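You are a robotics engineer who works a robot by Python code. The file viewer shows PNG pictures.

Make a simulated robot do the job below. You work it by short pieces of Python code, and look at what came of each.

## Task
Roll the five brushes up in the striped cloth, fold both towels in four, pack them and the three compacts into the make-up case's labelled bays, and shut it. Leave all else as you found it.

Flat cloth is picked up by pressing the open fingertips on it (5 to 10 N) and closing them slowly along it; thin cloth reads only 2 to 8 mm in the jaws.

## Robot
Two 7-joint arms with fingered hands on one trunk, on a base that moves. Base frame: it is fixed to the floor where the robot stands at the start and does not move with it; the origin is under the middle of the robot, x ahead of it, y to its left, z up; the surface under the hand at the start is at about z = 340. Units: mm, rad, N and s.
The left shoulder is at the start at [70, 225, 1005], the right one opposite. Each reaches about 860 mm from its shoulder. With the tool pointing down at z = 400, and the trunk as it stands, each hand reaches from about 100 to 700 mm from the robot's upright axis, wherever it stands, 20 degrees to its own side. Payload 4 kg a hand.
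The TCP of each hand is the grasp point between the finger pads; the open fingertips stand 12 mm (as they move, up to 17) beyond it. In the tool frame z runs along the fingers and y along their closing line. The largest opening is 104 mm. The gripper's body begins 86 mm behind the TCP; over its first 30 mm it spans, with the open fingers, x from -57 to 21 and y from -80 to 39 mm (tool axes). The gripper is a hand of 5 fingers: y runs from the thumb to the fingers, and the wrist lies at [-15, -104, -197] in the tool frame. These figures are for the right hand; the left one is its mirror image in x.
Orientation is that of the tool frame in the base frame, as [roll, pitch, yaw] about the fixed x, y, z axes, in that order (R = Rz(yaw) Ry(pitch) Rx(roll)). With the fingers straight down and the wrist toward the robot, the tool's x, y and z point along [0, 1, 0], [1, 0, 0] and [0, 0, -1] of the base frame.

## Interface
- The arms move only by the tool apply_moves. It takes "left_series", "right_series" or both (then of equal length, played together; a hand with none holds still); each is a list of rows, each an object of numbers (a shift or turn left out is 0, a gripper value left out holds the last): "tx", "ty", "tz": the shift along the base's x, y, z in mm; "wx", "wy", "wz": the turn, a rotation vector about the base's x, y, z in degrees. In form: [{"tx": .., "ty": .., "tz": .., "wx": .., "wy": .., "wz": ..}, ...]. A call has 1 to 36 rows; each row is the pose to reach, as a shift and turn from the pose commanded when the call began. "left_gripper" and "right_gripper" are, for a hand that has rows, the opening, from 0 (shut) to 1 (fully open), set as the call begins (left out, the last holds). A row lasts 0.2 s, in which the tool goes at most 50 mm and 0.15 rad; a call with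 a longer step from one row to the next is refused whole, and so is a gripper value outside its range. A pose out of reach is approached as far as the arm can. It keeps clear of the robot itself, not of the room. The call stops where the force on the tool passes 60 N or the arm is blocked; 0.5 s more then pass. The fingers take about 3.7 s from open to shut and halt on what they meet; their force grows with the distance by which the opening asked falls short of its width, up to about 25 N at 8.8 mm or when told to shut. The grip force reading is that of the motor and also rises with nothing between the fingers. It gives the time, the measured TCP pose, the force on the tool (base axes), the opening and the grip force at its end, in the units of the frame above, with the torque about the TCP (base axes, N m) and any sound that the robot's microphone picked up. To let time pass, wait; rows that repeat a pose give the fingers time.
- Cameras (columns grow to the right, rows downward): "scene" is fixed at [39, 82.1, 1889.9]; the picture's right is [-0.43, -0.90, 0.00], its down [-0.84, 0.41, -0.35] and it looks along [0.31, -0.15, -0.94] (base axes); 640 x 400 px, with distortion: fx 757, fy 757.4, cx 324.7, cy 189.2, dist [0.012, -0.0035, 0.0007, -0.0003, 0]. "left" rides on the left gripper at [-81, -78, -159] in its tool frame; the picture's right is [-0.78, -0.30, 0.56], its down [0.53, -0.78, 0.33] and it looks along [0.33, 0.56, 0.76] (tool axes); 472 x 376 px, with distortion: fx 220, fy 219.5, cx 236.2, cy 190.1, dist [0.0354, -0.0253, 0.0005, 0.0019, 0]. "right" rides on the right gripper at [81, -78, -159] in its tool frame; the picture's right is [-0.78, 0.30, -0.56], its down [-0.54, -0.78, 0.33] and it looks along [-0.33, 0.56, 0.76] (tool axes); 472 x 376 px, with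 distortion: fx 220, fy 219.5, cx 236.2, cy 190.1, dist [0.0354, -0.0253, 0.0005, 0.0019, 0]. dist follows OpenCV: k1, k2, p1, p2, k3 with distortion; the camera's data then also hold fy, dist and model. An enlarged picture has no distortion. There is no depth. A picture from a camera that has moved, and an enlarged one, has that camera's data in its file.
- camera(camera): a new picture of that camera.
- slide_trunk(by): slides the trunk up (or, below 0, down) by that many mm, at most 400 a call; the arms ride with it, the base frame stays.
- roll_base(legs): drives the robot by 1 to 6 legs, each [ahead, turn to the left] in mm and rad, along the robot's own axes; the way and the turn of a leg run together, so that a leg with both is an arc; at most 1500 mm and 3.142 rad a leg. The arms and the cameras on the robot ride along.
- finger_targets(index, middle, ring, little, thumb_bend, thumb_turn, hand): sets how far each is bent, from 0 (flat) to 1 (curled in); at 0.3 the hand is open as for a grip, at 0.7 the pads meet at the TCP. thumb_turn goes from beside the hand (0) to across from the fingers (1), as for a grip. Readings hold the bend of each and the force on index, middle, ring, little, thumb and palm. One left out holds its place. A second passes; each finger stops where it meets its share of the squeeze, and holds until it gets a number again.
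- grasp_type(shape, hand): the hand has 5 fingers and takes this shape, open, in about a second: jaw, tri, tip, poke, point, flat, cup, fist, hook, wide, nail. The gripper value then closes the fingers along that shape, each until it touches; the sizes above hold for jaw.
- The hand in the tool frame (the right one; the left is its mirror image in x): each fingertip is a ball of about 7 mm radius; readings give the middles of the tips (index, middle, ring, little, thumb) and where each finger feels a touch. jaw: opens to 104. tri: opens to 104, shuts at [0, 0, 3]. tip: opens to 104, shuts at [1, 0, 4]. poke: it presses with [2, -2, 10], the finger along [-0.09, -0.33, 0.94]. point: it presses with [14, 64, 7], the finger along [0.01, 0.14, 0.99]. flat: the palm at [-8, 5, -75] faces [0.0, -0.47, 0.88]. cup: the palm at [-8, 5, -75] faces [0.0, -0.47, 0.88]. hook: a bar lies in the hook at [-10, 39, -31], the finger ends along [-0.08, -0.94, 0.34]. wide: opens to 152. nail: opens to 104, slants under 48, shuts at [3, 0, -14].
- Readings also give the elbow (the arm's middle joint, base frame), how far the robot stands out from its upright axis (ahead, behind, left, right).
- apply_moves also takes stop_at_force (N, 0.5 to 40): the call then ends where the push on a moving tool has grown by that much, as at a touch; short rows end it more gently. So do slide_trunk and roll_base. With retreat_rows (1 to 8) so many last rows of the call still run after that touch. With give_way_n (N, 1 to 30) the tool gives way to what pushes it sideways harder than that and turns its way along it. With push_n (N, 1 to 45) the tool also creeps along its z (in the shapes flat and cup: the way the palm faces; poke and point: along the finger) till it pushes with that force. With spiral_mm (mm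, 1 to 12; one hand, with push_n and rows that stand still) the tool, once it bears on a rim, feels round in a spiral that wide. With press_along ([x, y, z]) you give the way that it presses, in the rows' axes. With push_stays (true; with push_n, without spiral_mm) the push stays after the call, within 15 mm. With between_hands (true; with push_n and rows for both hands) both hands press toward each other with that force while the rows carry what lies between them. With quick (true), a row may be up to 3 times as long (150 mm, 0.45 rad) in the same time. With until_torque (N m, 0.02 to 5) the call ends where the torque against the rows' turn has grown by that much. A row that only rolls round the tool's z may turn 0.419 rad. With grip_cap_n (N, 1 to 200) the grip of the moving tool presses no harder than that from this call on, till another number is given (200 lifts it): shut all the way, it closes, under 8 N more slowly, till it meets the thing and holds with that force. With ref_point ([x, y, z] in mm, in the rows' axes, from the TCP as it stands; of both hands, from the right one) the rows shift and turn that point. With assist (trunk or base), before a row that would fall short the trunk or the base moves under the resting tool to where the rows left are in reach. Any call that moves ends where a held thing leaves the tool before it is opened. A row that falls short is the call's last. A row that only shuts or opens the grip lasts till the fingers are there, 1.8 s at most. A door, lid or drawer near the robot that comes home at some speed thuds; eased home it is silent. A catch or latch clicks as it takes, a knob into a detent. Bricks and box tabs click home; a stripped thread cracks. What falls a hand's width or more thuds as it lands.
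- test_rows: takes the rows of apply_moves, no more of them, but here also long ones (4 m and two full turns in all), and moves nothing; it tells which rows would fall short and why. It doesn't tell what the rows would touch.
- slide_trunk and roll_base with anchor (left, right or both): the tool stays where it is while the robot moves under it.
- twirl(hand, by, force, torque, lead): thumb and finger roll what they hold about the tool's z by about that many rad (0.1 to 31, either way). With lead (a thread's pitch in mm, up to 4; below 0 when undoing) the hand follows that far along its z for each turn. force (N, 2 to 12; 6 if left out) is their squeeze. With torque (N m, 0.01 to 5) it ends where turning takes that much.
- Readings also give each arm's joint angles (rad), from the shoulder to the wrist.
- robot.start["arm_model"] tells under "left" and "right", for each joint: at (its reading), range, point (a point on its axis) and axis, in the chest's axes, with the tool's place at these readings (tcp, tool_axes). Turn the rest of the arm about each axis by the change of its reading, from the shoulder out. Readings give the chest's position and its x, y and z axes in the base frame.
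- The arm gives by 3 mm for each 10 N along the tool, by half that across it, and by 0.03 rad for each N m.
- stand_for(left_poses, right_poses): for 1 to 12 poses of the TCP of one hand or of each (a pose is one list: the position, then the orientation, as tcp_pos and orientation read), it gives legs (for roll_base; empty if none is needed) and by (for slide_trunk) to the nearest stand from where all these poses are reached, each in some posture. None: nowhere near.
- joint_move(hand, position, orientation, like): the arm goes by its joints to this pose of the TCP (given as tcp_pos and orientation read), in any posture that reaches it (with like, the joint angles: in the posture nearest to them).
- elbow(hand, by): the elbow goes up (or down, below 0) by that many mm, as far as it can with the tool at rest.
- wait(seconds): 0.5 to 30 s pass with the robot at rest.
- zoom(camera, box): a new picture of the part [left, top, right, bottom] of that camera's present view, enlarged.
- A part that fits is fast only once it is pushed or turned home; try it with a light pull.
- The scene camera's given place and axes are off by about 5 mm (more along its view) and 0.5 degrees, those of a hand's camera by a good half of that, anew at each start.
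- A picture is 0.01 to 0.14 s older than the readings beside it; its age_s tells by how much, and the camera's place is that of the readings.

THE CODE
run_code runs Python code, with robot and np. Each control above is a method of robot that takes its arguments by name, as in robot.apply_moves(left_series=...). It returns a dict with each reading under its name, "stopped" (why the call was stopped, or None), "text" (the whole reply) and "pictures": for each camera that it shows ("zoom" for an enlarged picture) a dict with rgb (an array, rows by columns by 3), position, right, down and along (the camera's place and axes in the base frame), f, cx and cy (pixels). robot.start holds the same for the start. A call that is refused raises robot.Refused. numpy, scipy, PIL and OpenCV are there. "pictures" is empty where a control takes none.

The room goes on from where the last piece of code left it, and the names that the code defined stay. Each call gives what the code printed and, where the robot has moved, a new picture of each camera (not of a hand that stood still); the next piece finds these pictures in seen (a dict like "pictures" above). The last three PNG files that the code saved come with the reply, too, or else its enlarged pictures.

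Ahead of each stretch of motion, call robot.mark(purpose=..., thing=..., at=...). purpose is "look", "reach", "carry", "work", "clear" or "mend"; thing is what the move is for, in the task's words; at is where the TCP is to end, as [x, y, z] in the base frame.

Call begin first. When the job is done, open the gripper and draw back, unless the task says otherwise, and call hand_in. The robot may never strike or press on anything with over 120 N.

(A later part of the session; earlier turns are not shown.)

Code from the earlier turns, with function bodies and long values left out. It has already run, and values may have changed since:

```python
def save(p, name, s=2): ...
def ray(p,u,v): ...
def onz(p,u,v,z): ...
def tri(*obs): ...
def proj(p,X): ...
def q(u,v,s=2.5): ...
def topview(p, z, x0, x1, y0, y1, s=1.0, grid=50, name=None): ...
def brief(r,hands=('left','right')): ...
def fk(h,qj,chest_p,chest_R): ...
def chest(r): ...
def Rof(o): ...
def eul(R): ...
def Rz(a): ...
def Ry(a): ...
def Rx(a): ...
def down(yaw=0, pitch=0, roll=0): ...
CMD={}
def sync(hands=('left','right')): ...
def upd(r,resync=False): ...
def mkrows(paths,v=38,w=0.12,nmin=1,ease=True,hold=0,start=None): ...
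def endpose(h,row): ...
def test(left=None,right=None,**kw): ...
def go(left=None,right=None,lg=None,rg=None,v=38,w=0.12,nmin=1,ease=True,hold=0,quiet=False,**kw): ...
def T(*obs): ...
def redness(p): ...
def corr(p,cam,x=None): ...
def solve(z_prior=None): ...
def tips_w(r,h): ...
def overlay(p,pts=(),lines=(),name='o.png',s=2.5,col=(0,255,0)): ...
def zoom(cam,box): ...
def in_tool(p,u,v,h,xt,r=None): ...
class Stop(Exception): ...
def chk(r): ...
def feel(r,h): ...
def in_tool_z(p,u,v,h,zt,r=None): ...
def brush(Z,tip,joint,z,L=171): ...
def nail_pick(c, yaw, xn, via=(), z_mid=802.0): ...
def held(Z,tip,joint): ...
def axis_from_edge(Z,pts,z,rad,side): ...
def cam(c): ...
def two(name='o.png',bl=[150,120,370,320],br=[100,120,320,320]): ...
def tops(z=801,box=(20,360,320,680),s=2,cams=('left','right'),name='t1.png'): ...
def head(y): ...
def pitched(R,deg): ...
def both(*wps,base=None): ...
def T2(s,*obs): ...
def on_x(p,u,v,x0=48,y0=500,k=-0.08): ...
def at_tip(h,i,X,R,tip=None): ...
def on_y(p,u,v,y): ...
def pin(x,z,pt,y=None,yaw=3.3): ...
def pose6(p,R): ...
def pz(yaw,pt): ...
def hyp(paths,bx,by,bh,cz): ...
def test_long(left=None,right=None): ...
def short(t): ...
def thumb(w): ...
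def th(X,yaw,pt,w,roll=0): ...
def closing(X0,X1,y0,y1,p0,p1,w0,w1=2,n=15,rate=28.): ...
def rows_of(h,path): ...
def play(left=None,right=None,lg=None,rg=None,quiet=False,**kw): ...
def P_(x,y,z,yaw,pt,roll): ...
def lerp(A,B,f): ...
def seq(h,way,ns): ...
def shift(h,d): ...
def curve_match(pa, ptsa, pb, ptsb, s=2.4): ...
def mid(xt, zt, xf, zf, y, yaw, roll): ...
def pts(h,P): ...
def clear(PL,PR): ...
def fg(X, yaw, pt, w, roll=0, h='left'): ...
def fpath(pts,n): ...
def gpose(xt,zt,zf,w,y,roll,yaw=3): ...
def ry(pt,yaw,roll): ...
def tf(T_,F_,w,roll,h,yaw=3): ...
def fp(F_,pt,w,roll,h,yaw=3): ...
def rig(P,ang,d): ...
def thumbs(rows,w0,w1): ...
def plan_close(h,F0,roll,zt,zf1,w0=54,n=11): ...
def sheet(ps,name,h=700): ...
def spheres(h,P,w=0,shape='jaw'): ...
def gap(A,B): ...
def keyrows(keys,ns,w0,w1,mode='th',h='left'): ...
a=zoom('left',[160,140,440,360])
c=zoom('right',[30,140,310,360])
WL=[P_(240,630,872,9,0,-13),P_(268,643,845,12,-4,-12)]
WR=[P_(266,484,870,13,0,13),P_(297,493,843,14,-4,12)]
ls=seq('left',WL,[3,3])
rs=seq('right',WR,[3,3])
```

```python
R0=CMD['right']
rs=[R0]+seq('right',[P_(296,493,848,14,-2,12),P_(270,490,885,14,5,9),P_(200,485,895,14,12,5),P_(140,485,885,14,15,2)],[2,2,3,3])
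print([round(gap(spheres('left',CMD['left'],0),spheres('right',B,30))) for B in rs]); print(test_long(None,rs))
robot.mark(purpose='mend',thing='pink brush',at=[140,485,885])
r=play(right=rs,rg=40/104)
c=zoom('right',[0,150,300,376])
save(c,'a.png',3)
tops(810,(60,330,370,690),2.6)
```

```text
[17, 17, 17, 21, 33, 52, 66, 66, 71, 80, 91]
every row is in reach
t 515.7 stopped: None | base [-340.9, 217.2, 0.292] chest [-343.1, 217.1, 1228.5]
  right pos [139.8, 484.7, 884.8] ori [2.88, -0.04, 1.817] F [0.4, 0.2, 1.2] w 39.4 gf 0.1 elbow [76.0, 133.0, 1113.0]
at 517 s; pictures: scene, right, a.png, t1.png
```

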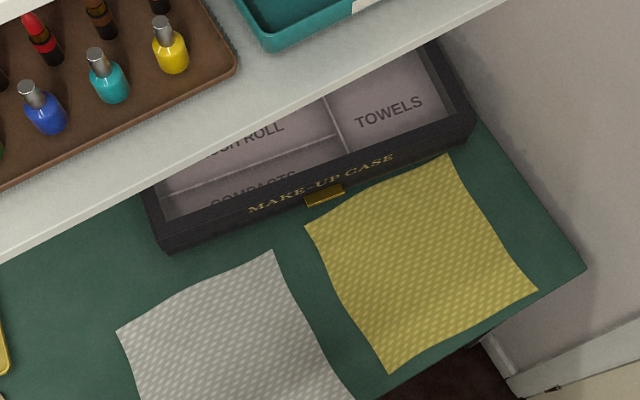

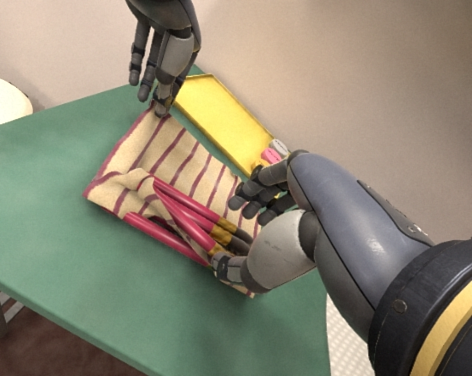

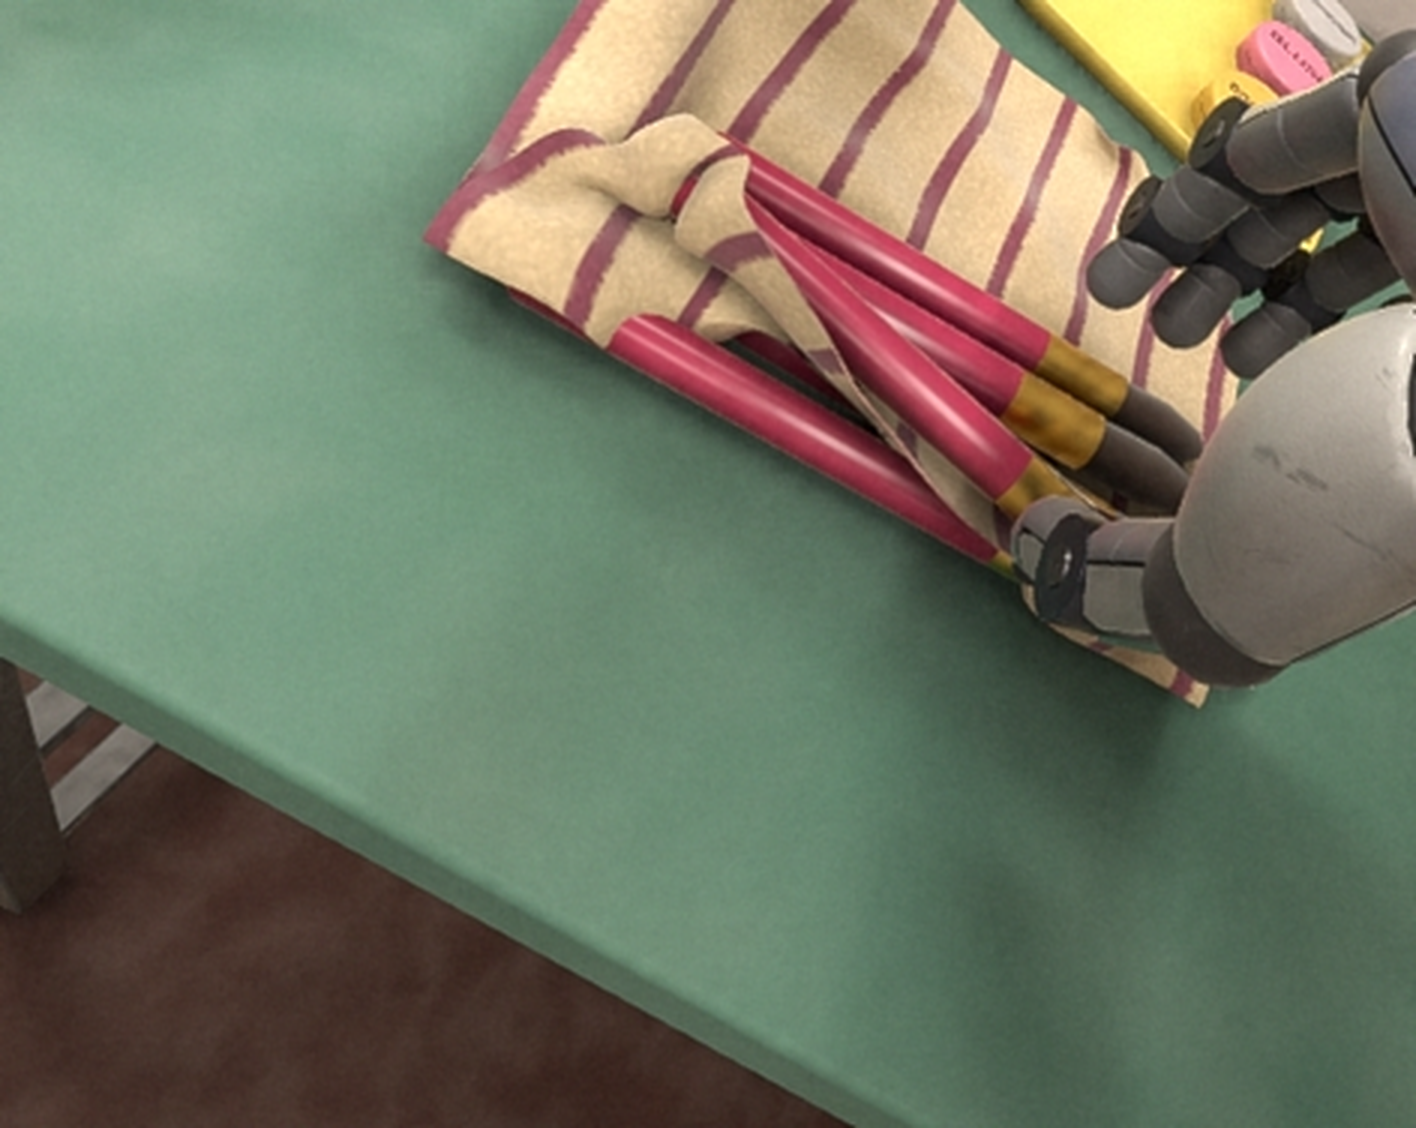

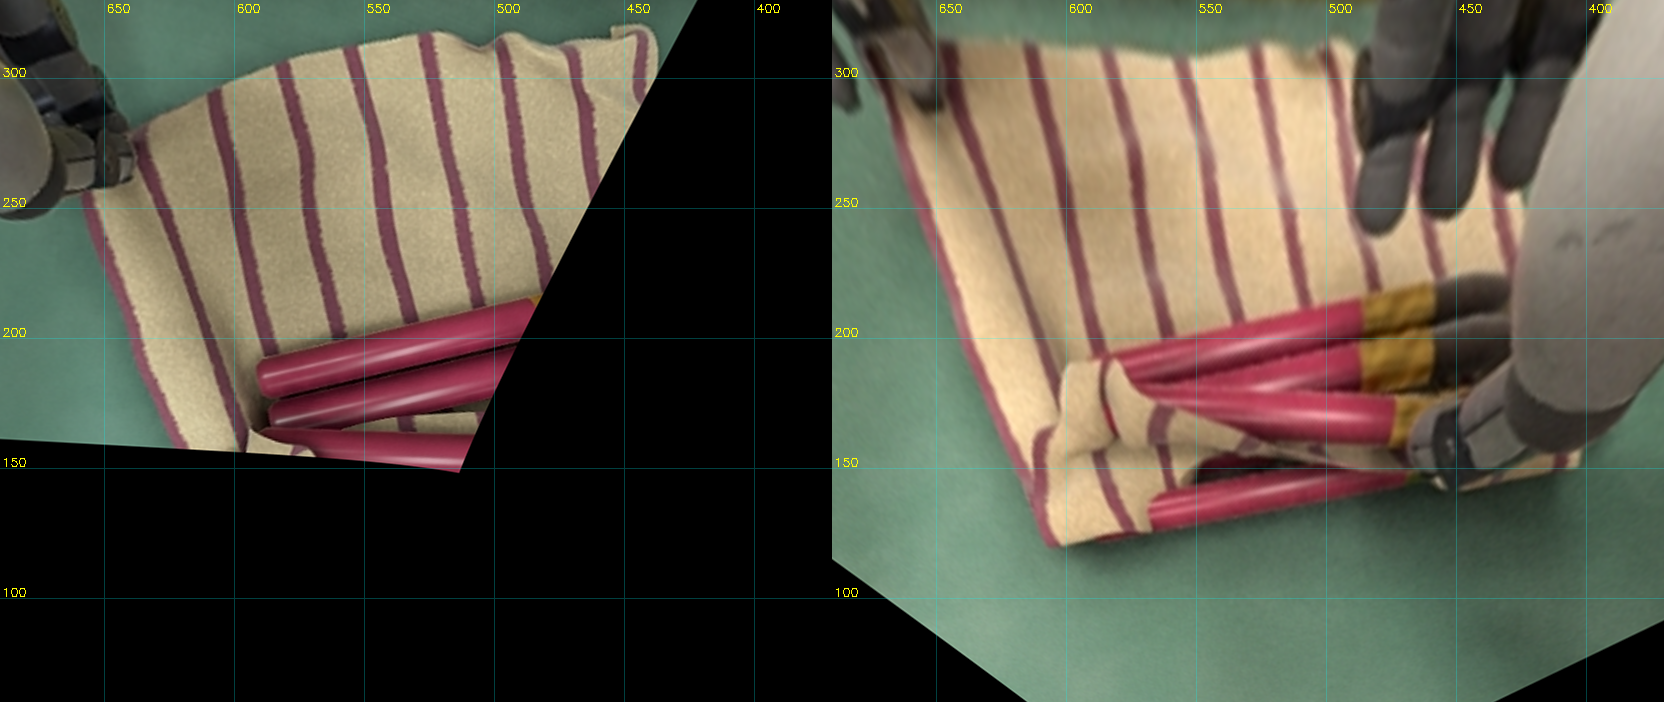

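```python
a=zoom('right',[75,160,175,245]); b=zoom('right',[150,200,270,300])
print(sheet([a,b],'a.png',800)); print(a['position'])
```

```text
([2.127659574468085, 2.127659574468085], [1004, 1004])
[   8.5  529.  1019.7]
at 519 s; pictures: none, as the robot has not moved
```

View a.png

```text
The path a.png is not an absolute path, it should start with `/`. Maybe you meant /a.png?
```

```python
import os; print(os.getcwd())
print(sheet([a,b],'z1.png',700))
```

```text
/workdir/runs/start0
([1.8617021276595744, 1.8617021276595744], [878, 878])
at 519 s; pictures: z1.png
```

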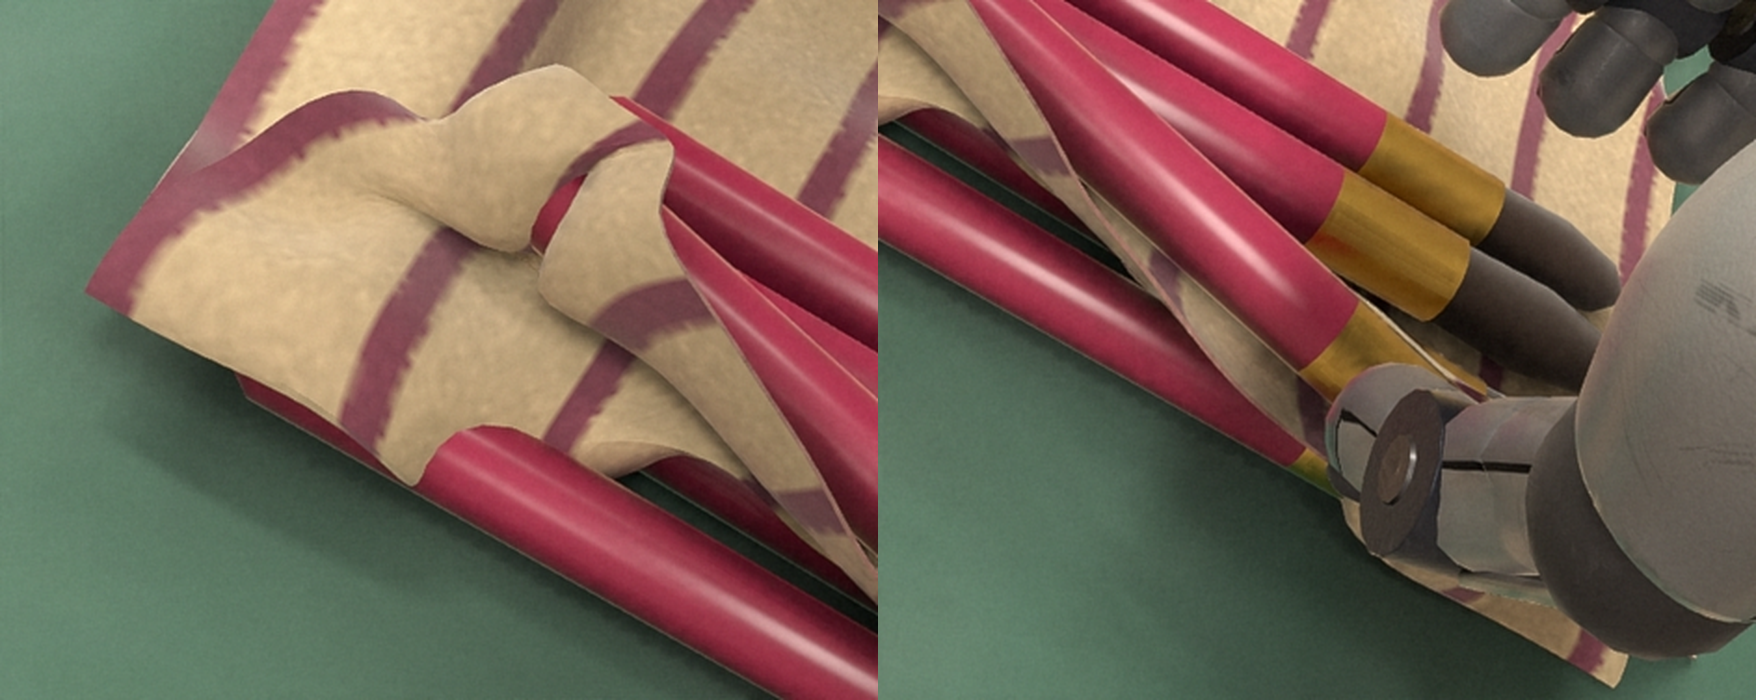

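```python
p_prev=zoom('right',[75,160,275,300])
rs=seq('right',[P_(152,482,866,3,3,0)],[3])
robot.mark(purpose='mend',thing='brush',at=[152,482,866])
r=play(right=rs,rg=34/104)
c=zoom('right',[60,180,290,360])
print(sheet([p_prev,c],'z1.png',700))
```

```text
t 522.9 stopped: None | base [-340.9, 217.2, 0.292] chest [-343.0, 217.2, 1229.6]
  right pos [152.0, 481.6, 865.7] ori [3.093, 0.002, 1.621] F [-2.2, -1.1, 1.6] w 34.5 gf 0.0 elbow [57.0, 152.0, 1089.0]
([1.8617021276595744, 1.8617021276595744], [878, 878])
at 523 s; pictures: scene, right, z1.png
```

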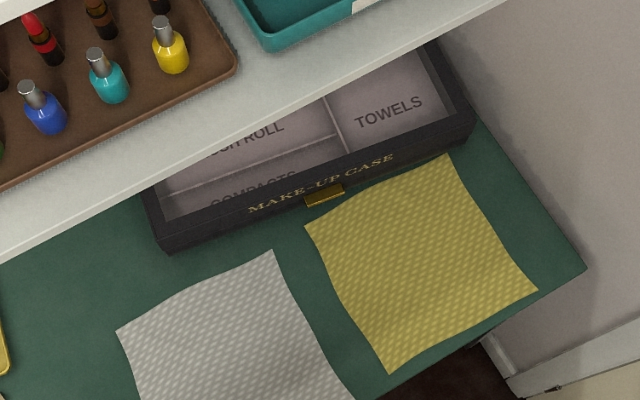

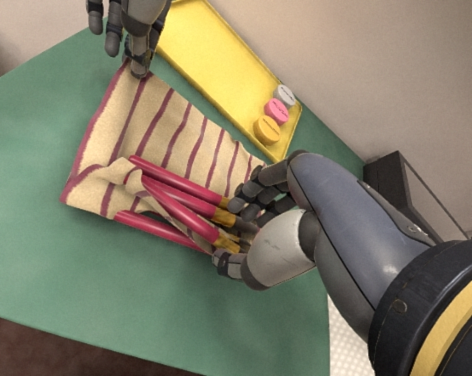

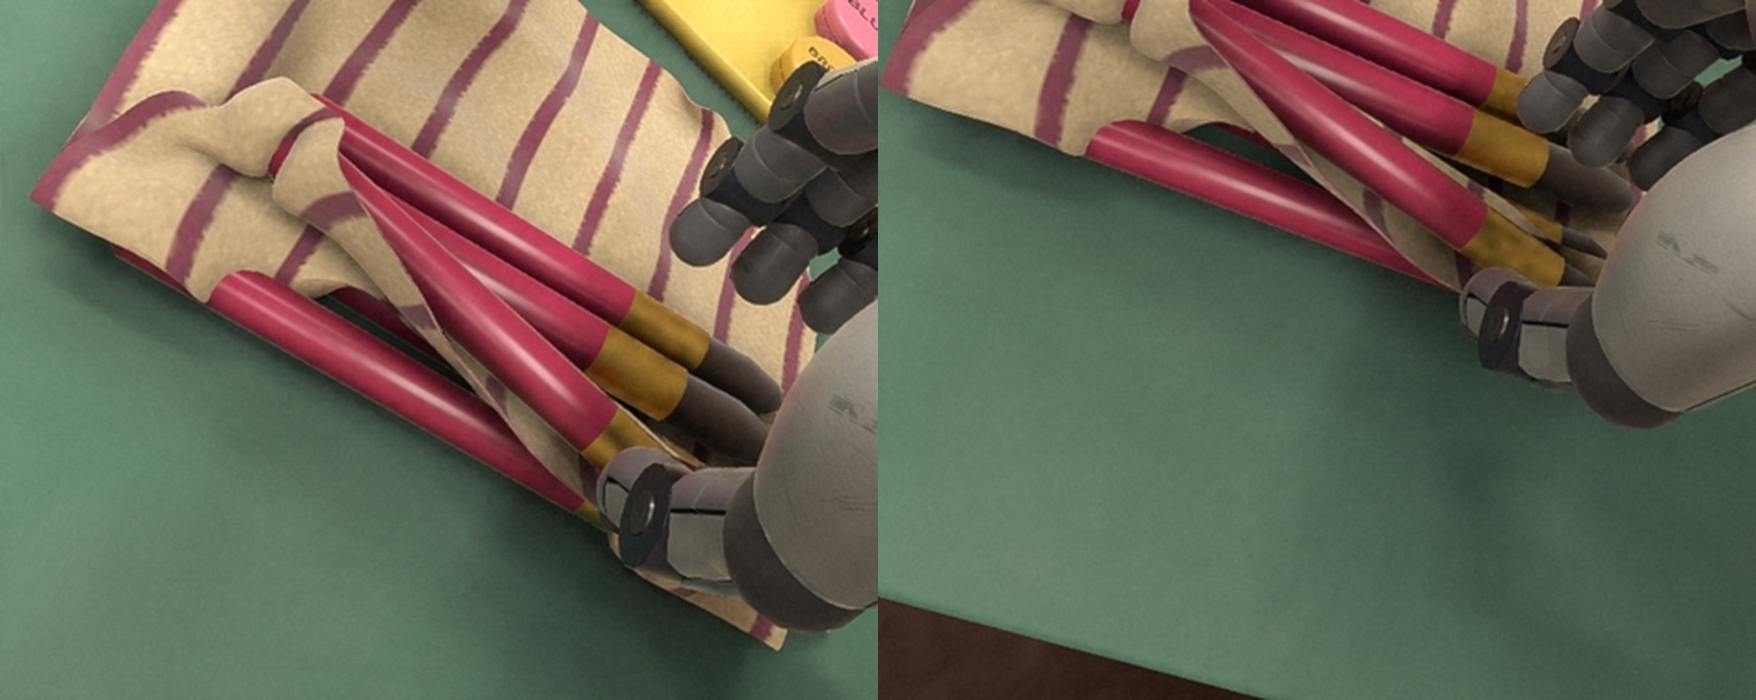

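```python
s=1.8617
def TT(u1,v1,u2,v2,A=None,B=None): return T2(s,(A or p_prev,u1,v1),(B or c,u2-878,v2))
print('D junction far',TT(619,406,1486,203)); print('D junction near',TT(580,452,1459,252))
print('B junction far',TT(612,325,1476,108)); print('B junction near',TT(584,369,1460,157))
print('A junction far',TT(637,292,1497,68))
print('D tip',TT(274,165,1125,12))
print('flap edge stripe',TT(425,305,1297,147),TT(350,200,1212,48))
print('E hook',TT(207,302,1086,156),TT(245,271,1120,121))
print('fold corner',TT(30,197,881,88))
print('E junction',TT(580,505,1445,282))
```

```text
D junction far (array([164.2, 477.5, 826.3]), [0.2, 0.2])
D junction near (array([149. , 478.7, 823.4]), [0.6, 0.6])
B junction far (array([196. , 487.3, 812.7]), [0.1, 0.1])
B junction near (array([178. , 486.5, 813. ]), [1.1, 1.1])
A junction far (array([213.8, 486.1, 811.2]), [0.1, 0.1])
D tip (array([155.1, 578.1, 823.9]), [0.1, 0.1])
flap edge stripe (array([145.4, 530.1, 833.3]), [0.3, 0.3]) (array([154.4, 558.6, 833.4]), [0.6, 0.6])
E hook (array([127.5, 566.2, 808.1]), [0.5, 0.5]) (array([136.7, 565.2, 812.4]), [0.7, 0.7])
fold corner (array([116.5, 604. , 816.2]), [0.5, 0.5])
E junction (array([149.8, 468.4, 802.8]), [1.7, 1.7])
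at 523 s; pictures: none, as the robot has not moved
```

```python
robot.mark(purpose='mend',thing='brush',at=[156,478,828])
rs=seq('right',[P_(156,478,846,1,3,0),P_(156,478,828,1,3,0)],[2,3])
r=play(right=rs,rg=25/104,quiet=True)
r=play(right=[CMD['right']]*4,rg=0,grip_cap_n=12)
feel(r,'right')
c=zoom('right',[40,130,290,330]); save(c,'z1.png',2)
```

```text
t 526.2 stopped: None | base [-340.9, 217.2, 0.292] chest [-343.1, 217.0, 1229.6]
  right pos [155.8, 477.8, 827.7] ori [3.093, 0.002, 1.592] F [1.6, -1.0, 3.4] w 6.4 gf 12.4 elbow [46.0, 154.0, 1072.0]
  forces [6.3, 3.8, 1.5, 0.0, 11.9, 0.0] touch [[5.8, 7.0, 4.5], [-10.4, 4.4, 5.1], [-26.0, 1.7, 2.8], None, [0.4, -7.5, 3.2]] w 6.4 gf 12.4
at 526 s; pictures: scene, right, z1.png
```

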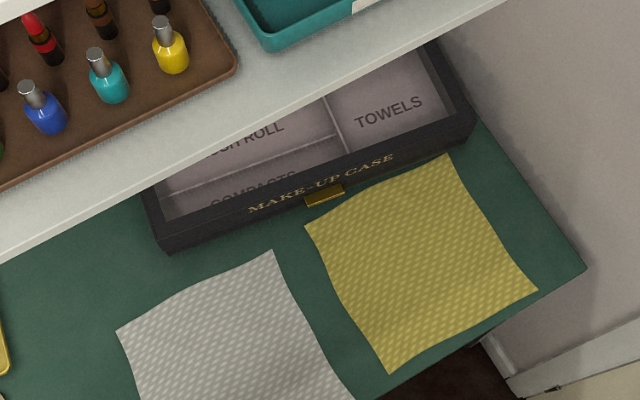

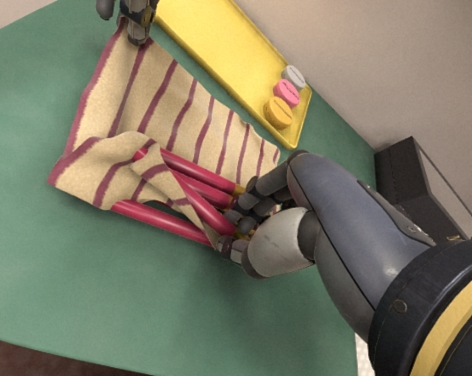

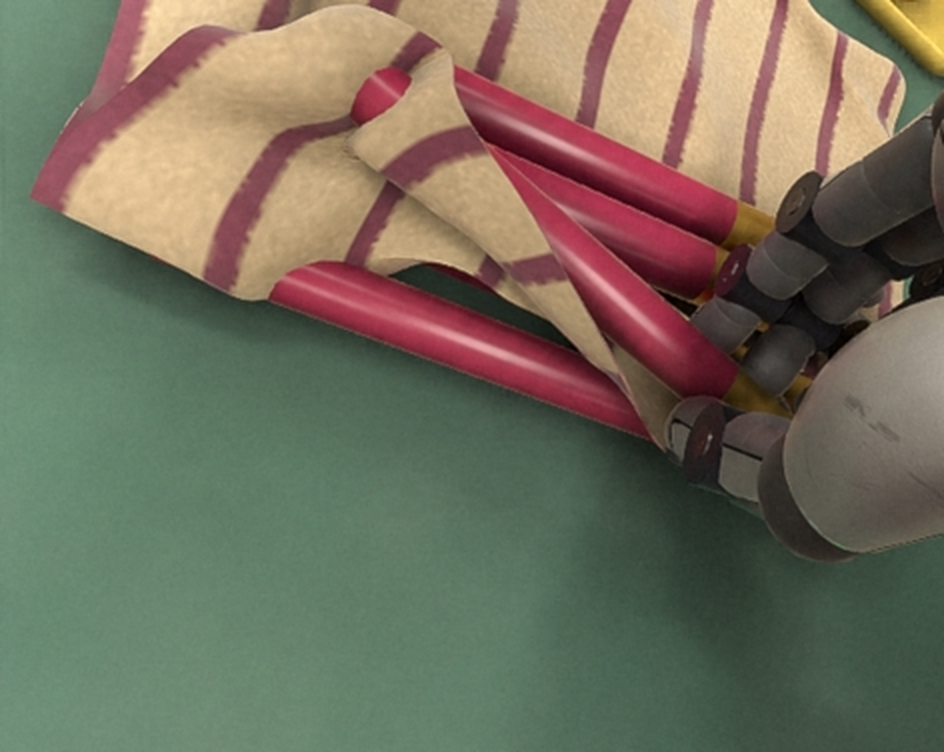

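```python
rs=seq('right',[P_(156,446,833,1,3,0)],[5])
r=play(right=rs)
feel(r,'right')
c=zoom('right',[40,110,290,310]); save(c,'z1.png',2)
```

```text
t 530.3 stopped: None | base [-340.9, 217.2, 0.292] chest [-342.9, 216.8, 1229.2]
  right pos [156.2, 445.5, 832.8] ori [3.093, 0.0, 1.592] F [-2.0, -0.4, -0.8] w 6.2 gf 12.3 elbow [61.0, 122.0, 1072.0]
  forces [6.2, 3.7, 1.4, 0.0, 11.9, 0.0] touch [[5.9, 7.0, 5.3], [-9.6, 3.5, 4.5], [-26.6, 0.4, 0.7], None, [-0.2, -7.3, 2.9]] w 6.2 gf 12.3
at 530 s; pictures: scene, right, z1.png
```

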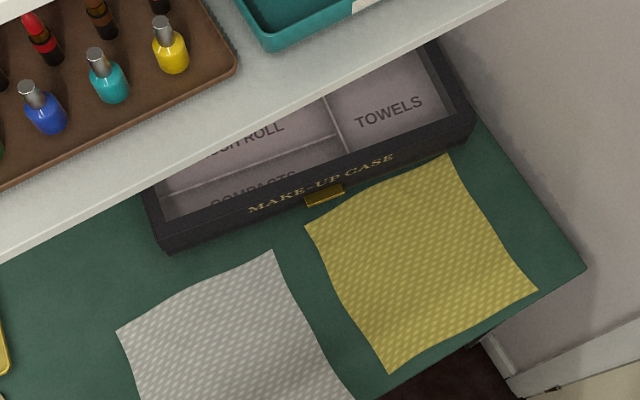

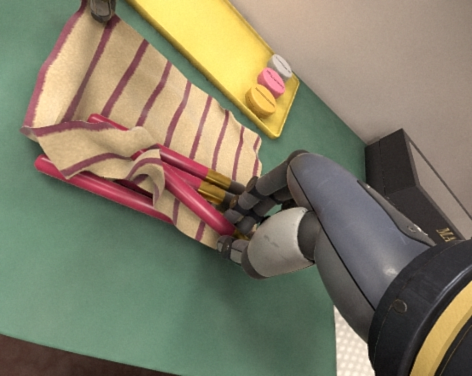

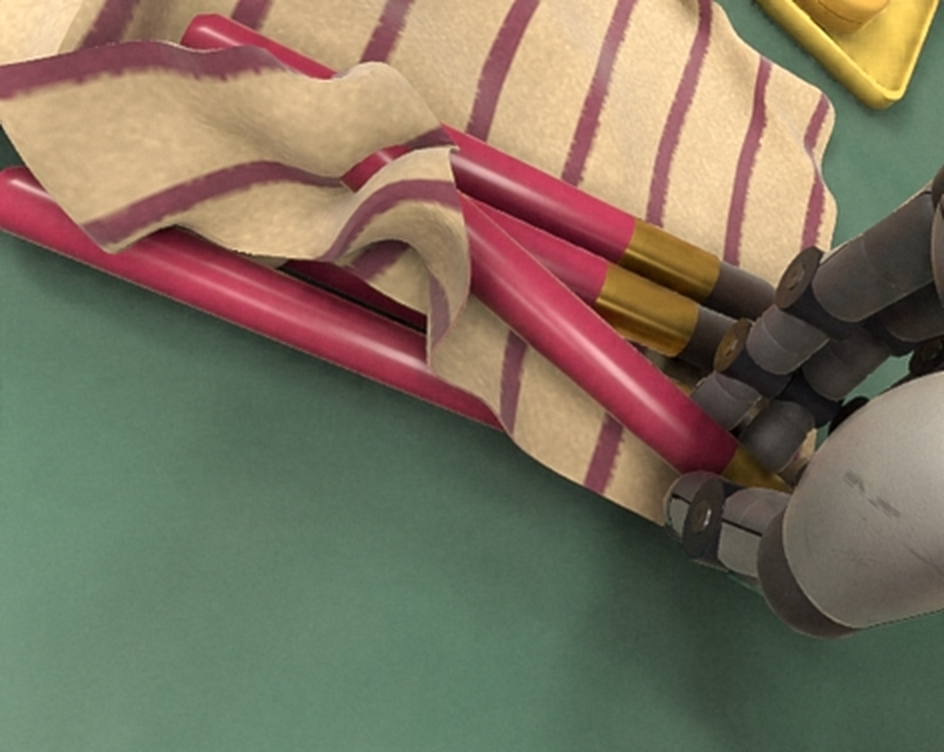

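```python
c=zoom('right',[10,90,200,240]); save(c,'z1.png',2)
tops(812,(70,330,370,690),2.6)
```

```text
at 533 s; pictures: z1.png, t1.png
```

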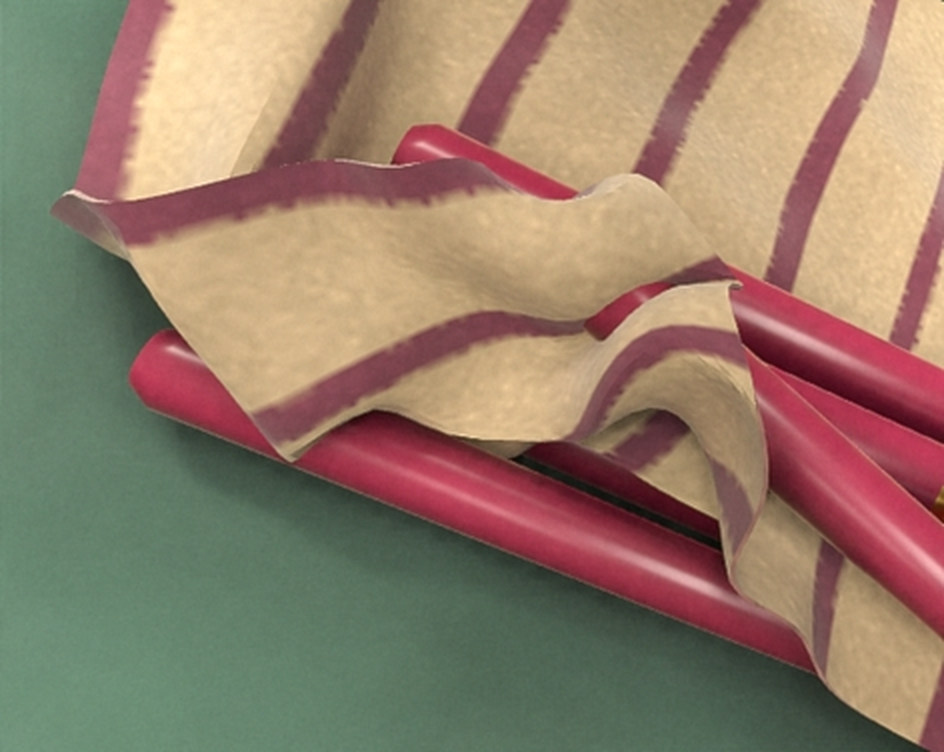

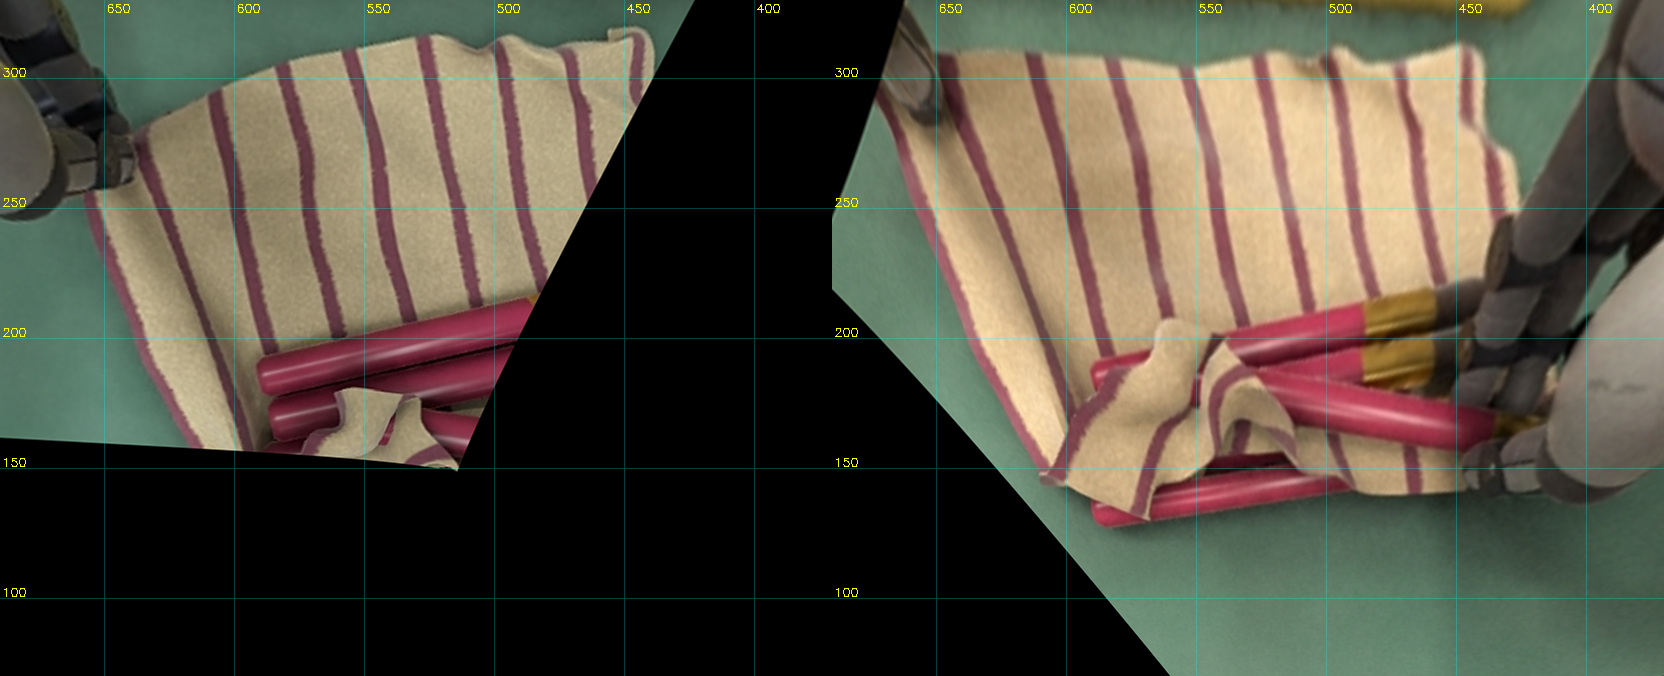

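```python
W=[P_(140,455,853,4,3,0),P_(112,463,850,7,3,0),P_(92,467,835,8,3,0)]
rs=seq('right',W,[3,3,3]); print(test_long(None,rs))
robot.mark(purpose='mend',thing='brush',at=[92,467,835])
r=play(right=rs)
feel(r,'right')
c=zoom('right',[30,100,290,310]); save(c,'z1.png',2)
tops(810,(30,330,370,690),2.6)
```

```text
every row is in reach
t 538.3 stopped: None | base [-340.9, 217.2, 0.292] chest [-343.0, 217.0, 1229.2]
  right pos [92.3, 467.1, 834.7] ori [3.091, 0.004, 1.705] F [1.4, -0.1, 0.6] w 5.1 gf 12.6 elbow [48.0, 136.0, 1062.0]
  forces [8.1, 3.4, 1.1, 0.0, 12.6, 0.0] touch [[6.6, 6.9, 6.8], [-9.6, 3.6, 4.9], [-26.5, -1.2, 0.3], None, [1.1, -8.1, 2.9]] w 5.1 gf 12.6
at 539 s; pictures: scene, right, z1.png, t1.png
```

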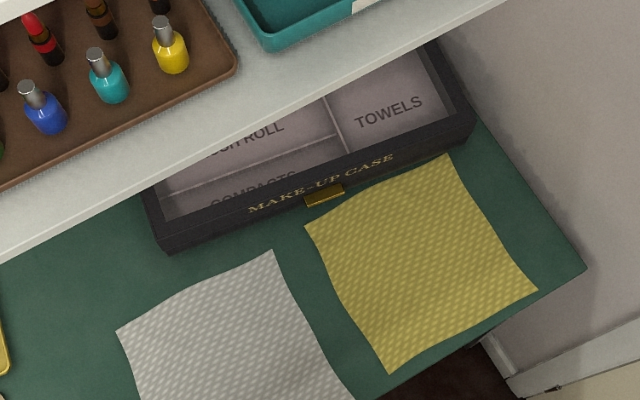

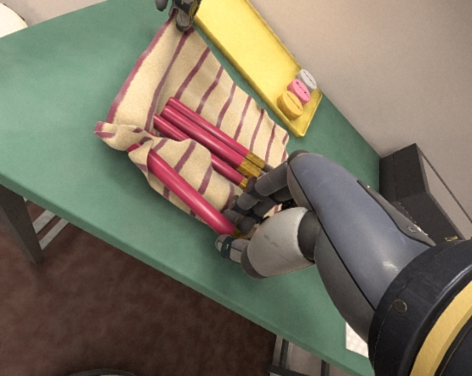

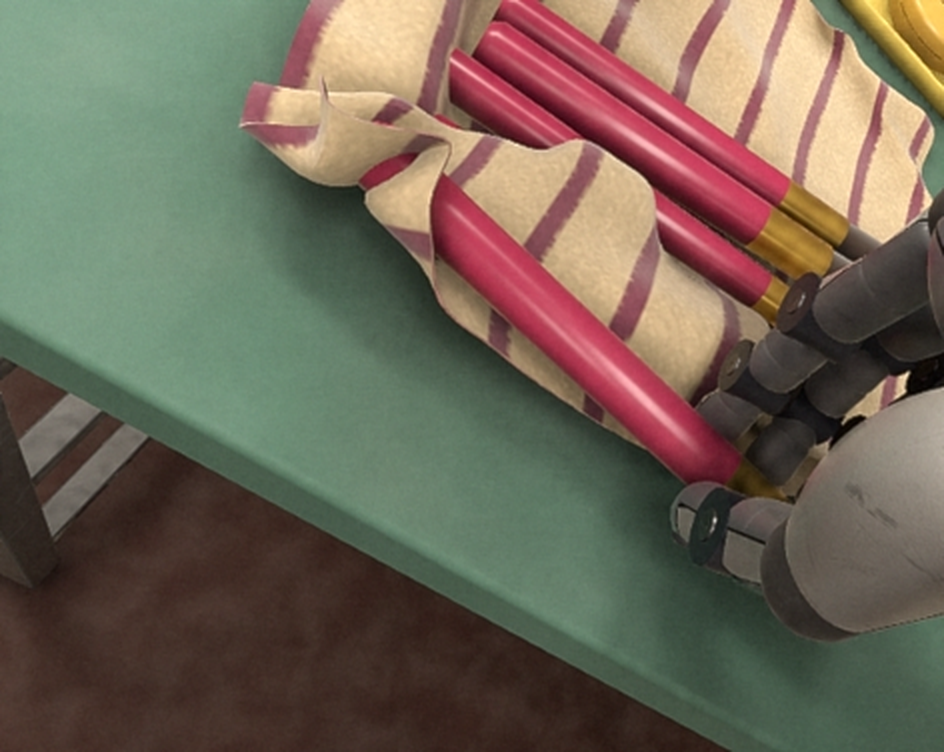

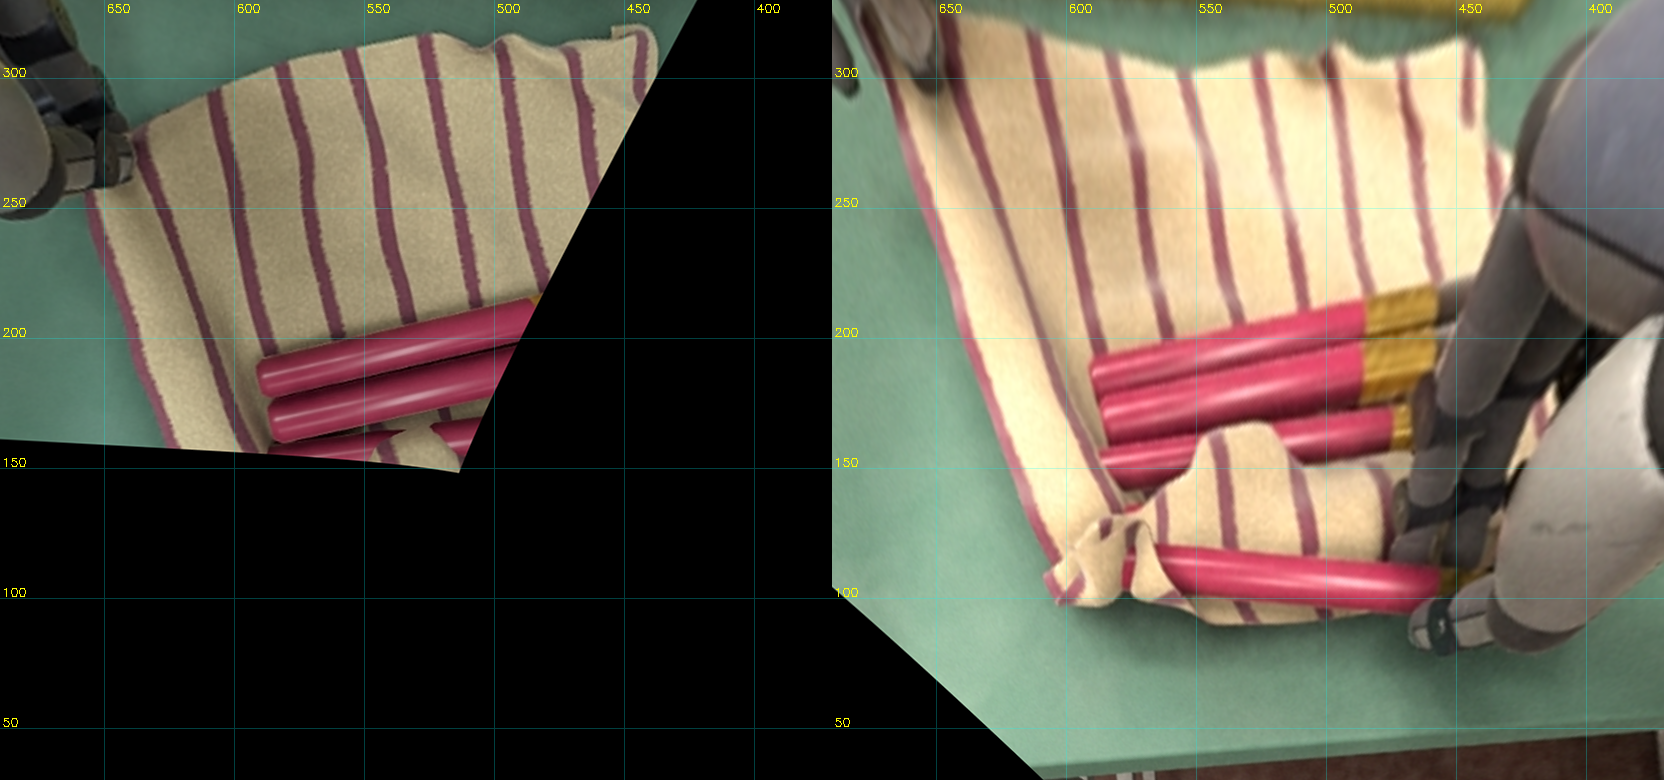

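```python
L0=CMD['left']
ls=seq('left',[(L0[0]+[24,6,-14],L0[1])],[6]); rs=seq('right',[P_(84,455,826,6,3,0)],[6]); print(test_long(ls,rs))
r=play(left=ls,right=rs)
feel(r,'right')
c=zoom('right',[30,90,290,300]); save(c,'z1.png',2)
tops(810,(30,350,370,690),2.6)
```

```text
every row is in reach
t 543.1 stopped: None | base [-340.9, 217.2, 0.292] chest [-342.9, 216.8, 1229.2]
  left pos [291.8, 649.2, 831.1] ori [-3.068, 0.209, 1.783] F [-1.0, -1.0, 0.7] w 0.0 gf 16.1 elbow [-108.0, 649.0, 1099.0]
  right pos [83.8, 454.5, 825.9] ori [3.091, 0.003, 1.674] F [0.3, 0.2, 1.0] w 4.4 gf 12.1 elbow [46.0, 129.0, 1053.0]
  forces [8.0, 3.5, 1.6, 0.0, 13.1, 0.1] touch [[6.4, 6.7, 6.4], [-9.7, 4.3, 4.6], [-26.8, 2.1, 1.5], None, [-0.6, -8.4, 3.4]] w 4.4 gf 12.1
at 544 s; pictures: scene, right, left, z1.png, t1.png
```

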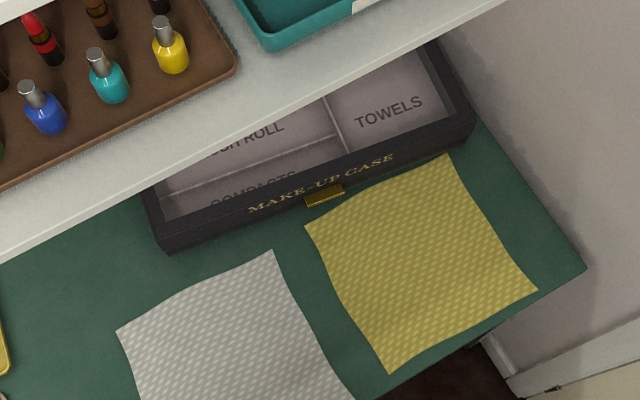

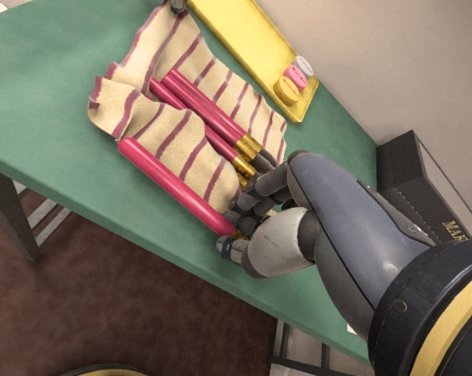

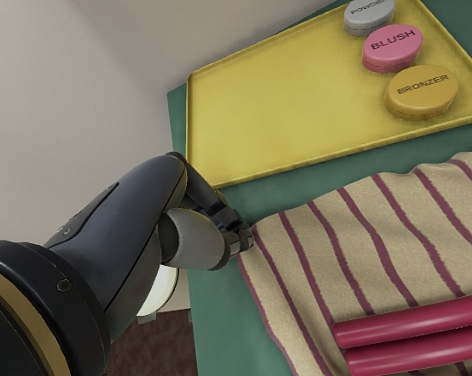

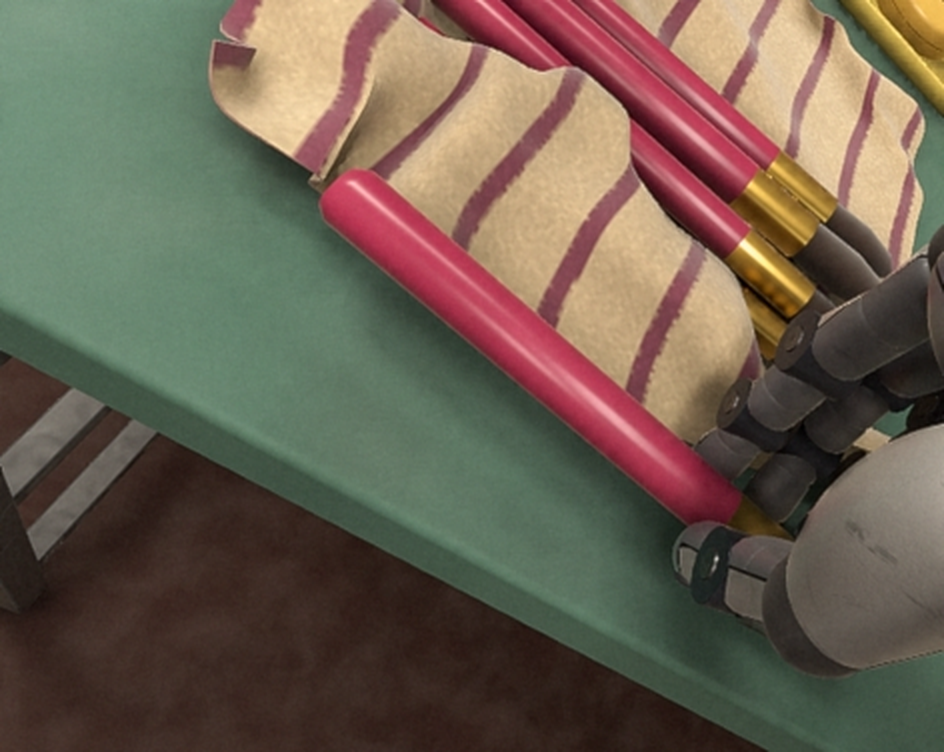

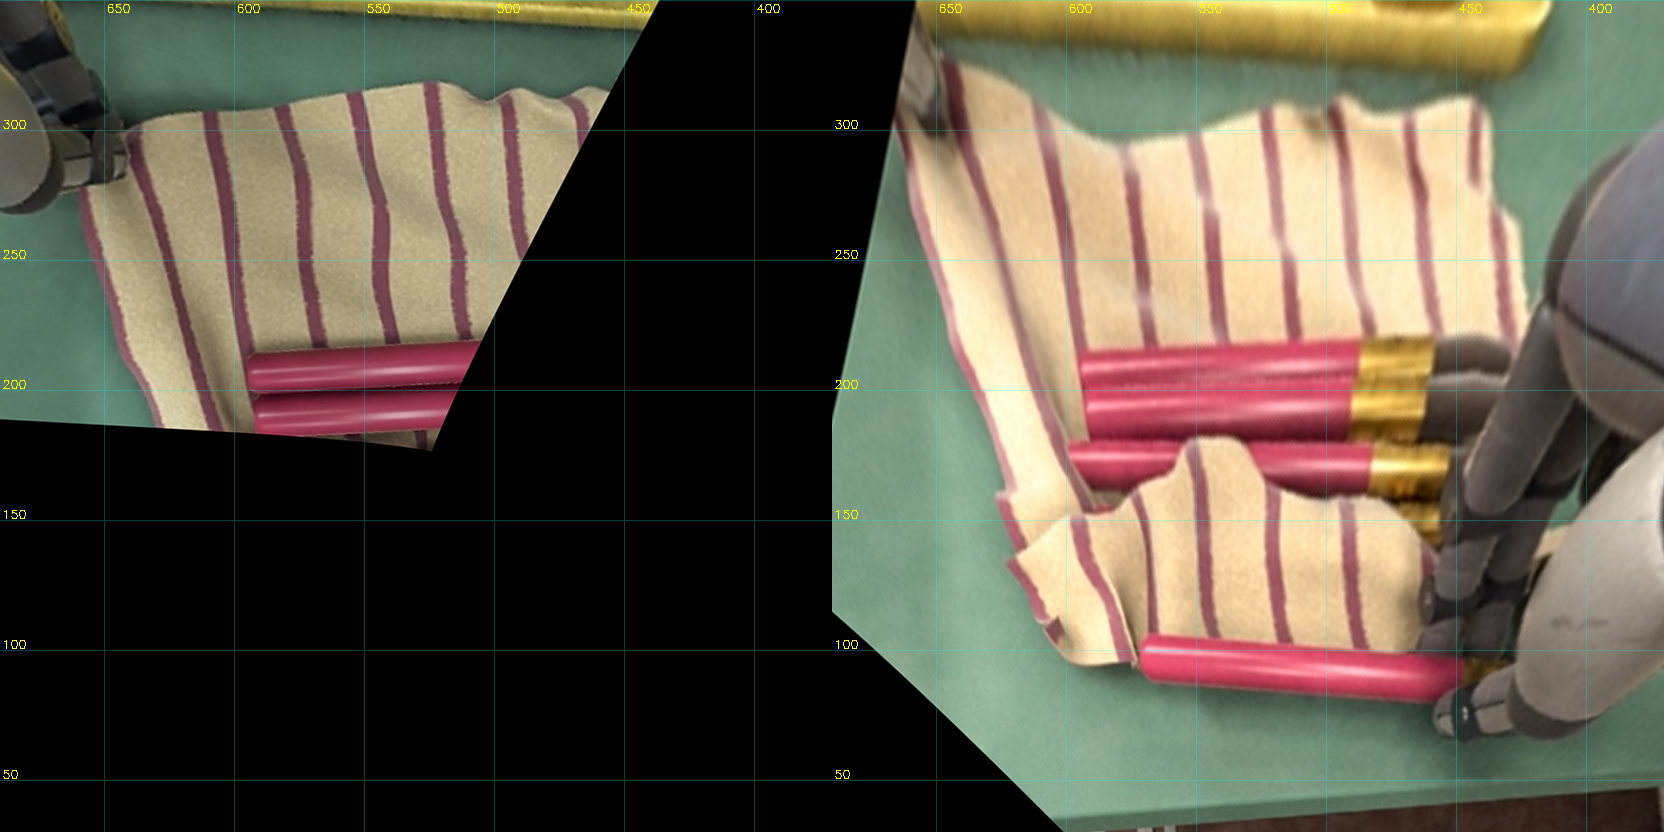

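```python
W=[P_(120,475,862,8,3,2),P_(198,503,856,10,3,3)]
rs=seq('right',W,[3,4]); print(test_long(None,rs),[round(gap(spheres('left',CMD['left'],0),spheres('right',B,10))) for B in rs])
robot.mark(purpose='mend',thing='brush',at=[203,503,830])
r=play(right=rs)
feel(r,'right')
a=zoom('left',[290,230,472,376]); c=zoom('right',[60,130,280,310])
print(sheet([a,c],'z1.png'))
```

```text
every row is in reach [148, 133, 117, 101, 86, 72, 61]
t 548.3 stopped: None | base [-340.9, 217.2, 0.292] chest [-343.2, 216.8, 1229.0]
  right pos [197.7, 502.8, 856.3] ori [3.087, -0.054, 1.745] F [-2.1, -0.7, -1.6] w 4.4 gf 11.7 elbow [57.0, 152.0, 1089.0]
  forces [7.8, 3.1, 1.6, 0.1, 12.8, 0.0] touch [[6.7, 6.5, 6.4], [-10.7, 3.1, 4.3], [-27.4, -0.2, 1.6], None, [0.3, -9.2, 3.1]] w 4.4 gf 11.7
([1.8617021276595744, 1.8617021276595744], [878, 878])
at 548 s; pictures: scene, right, z1.png
```

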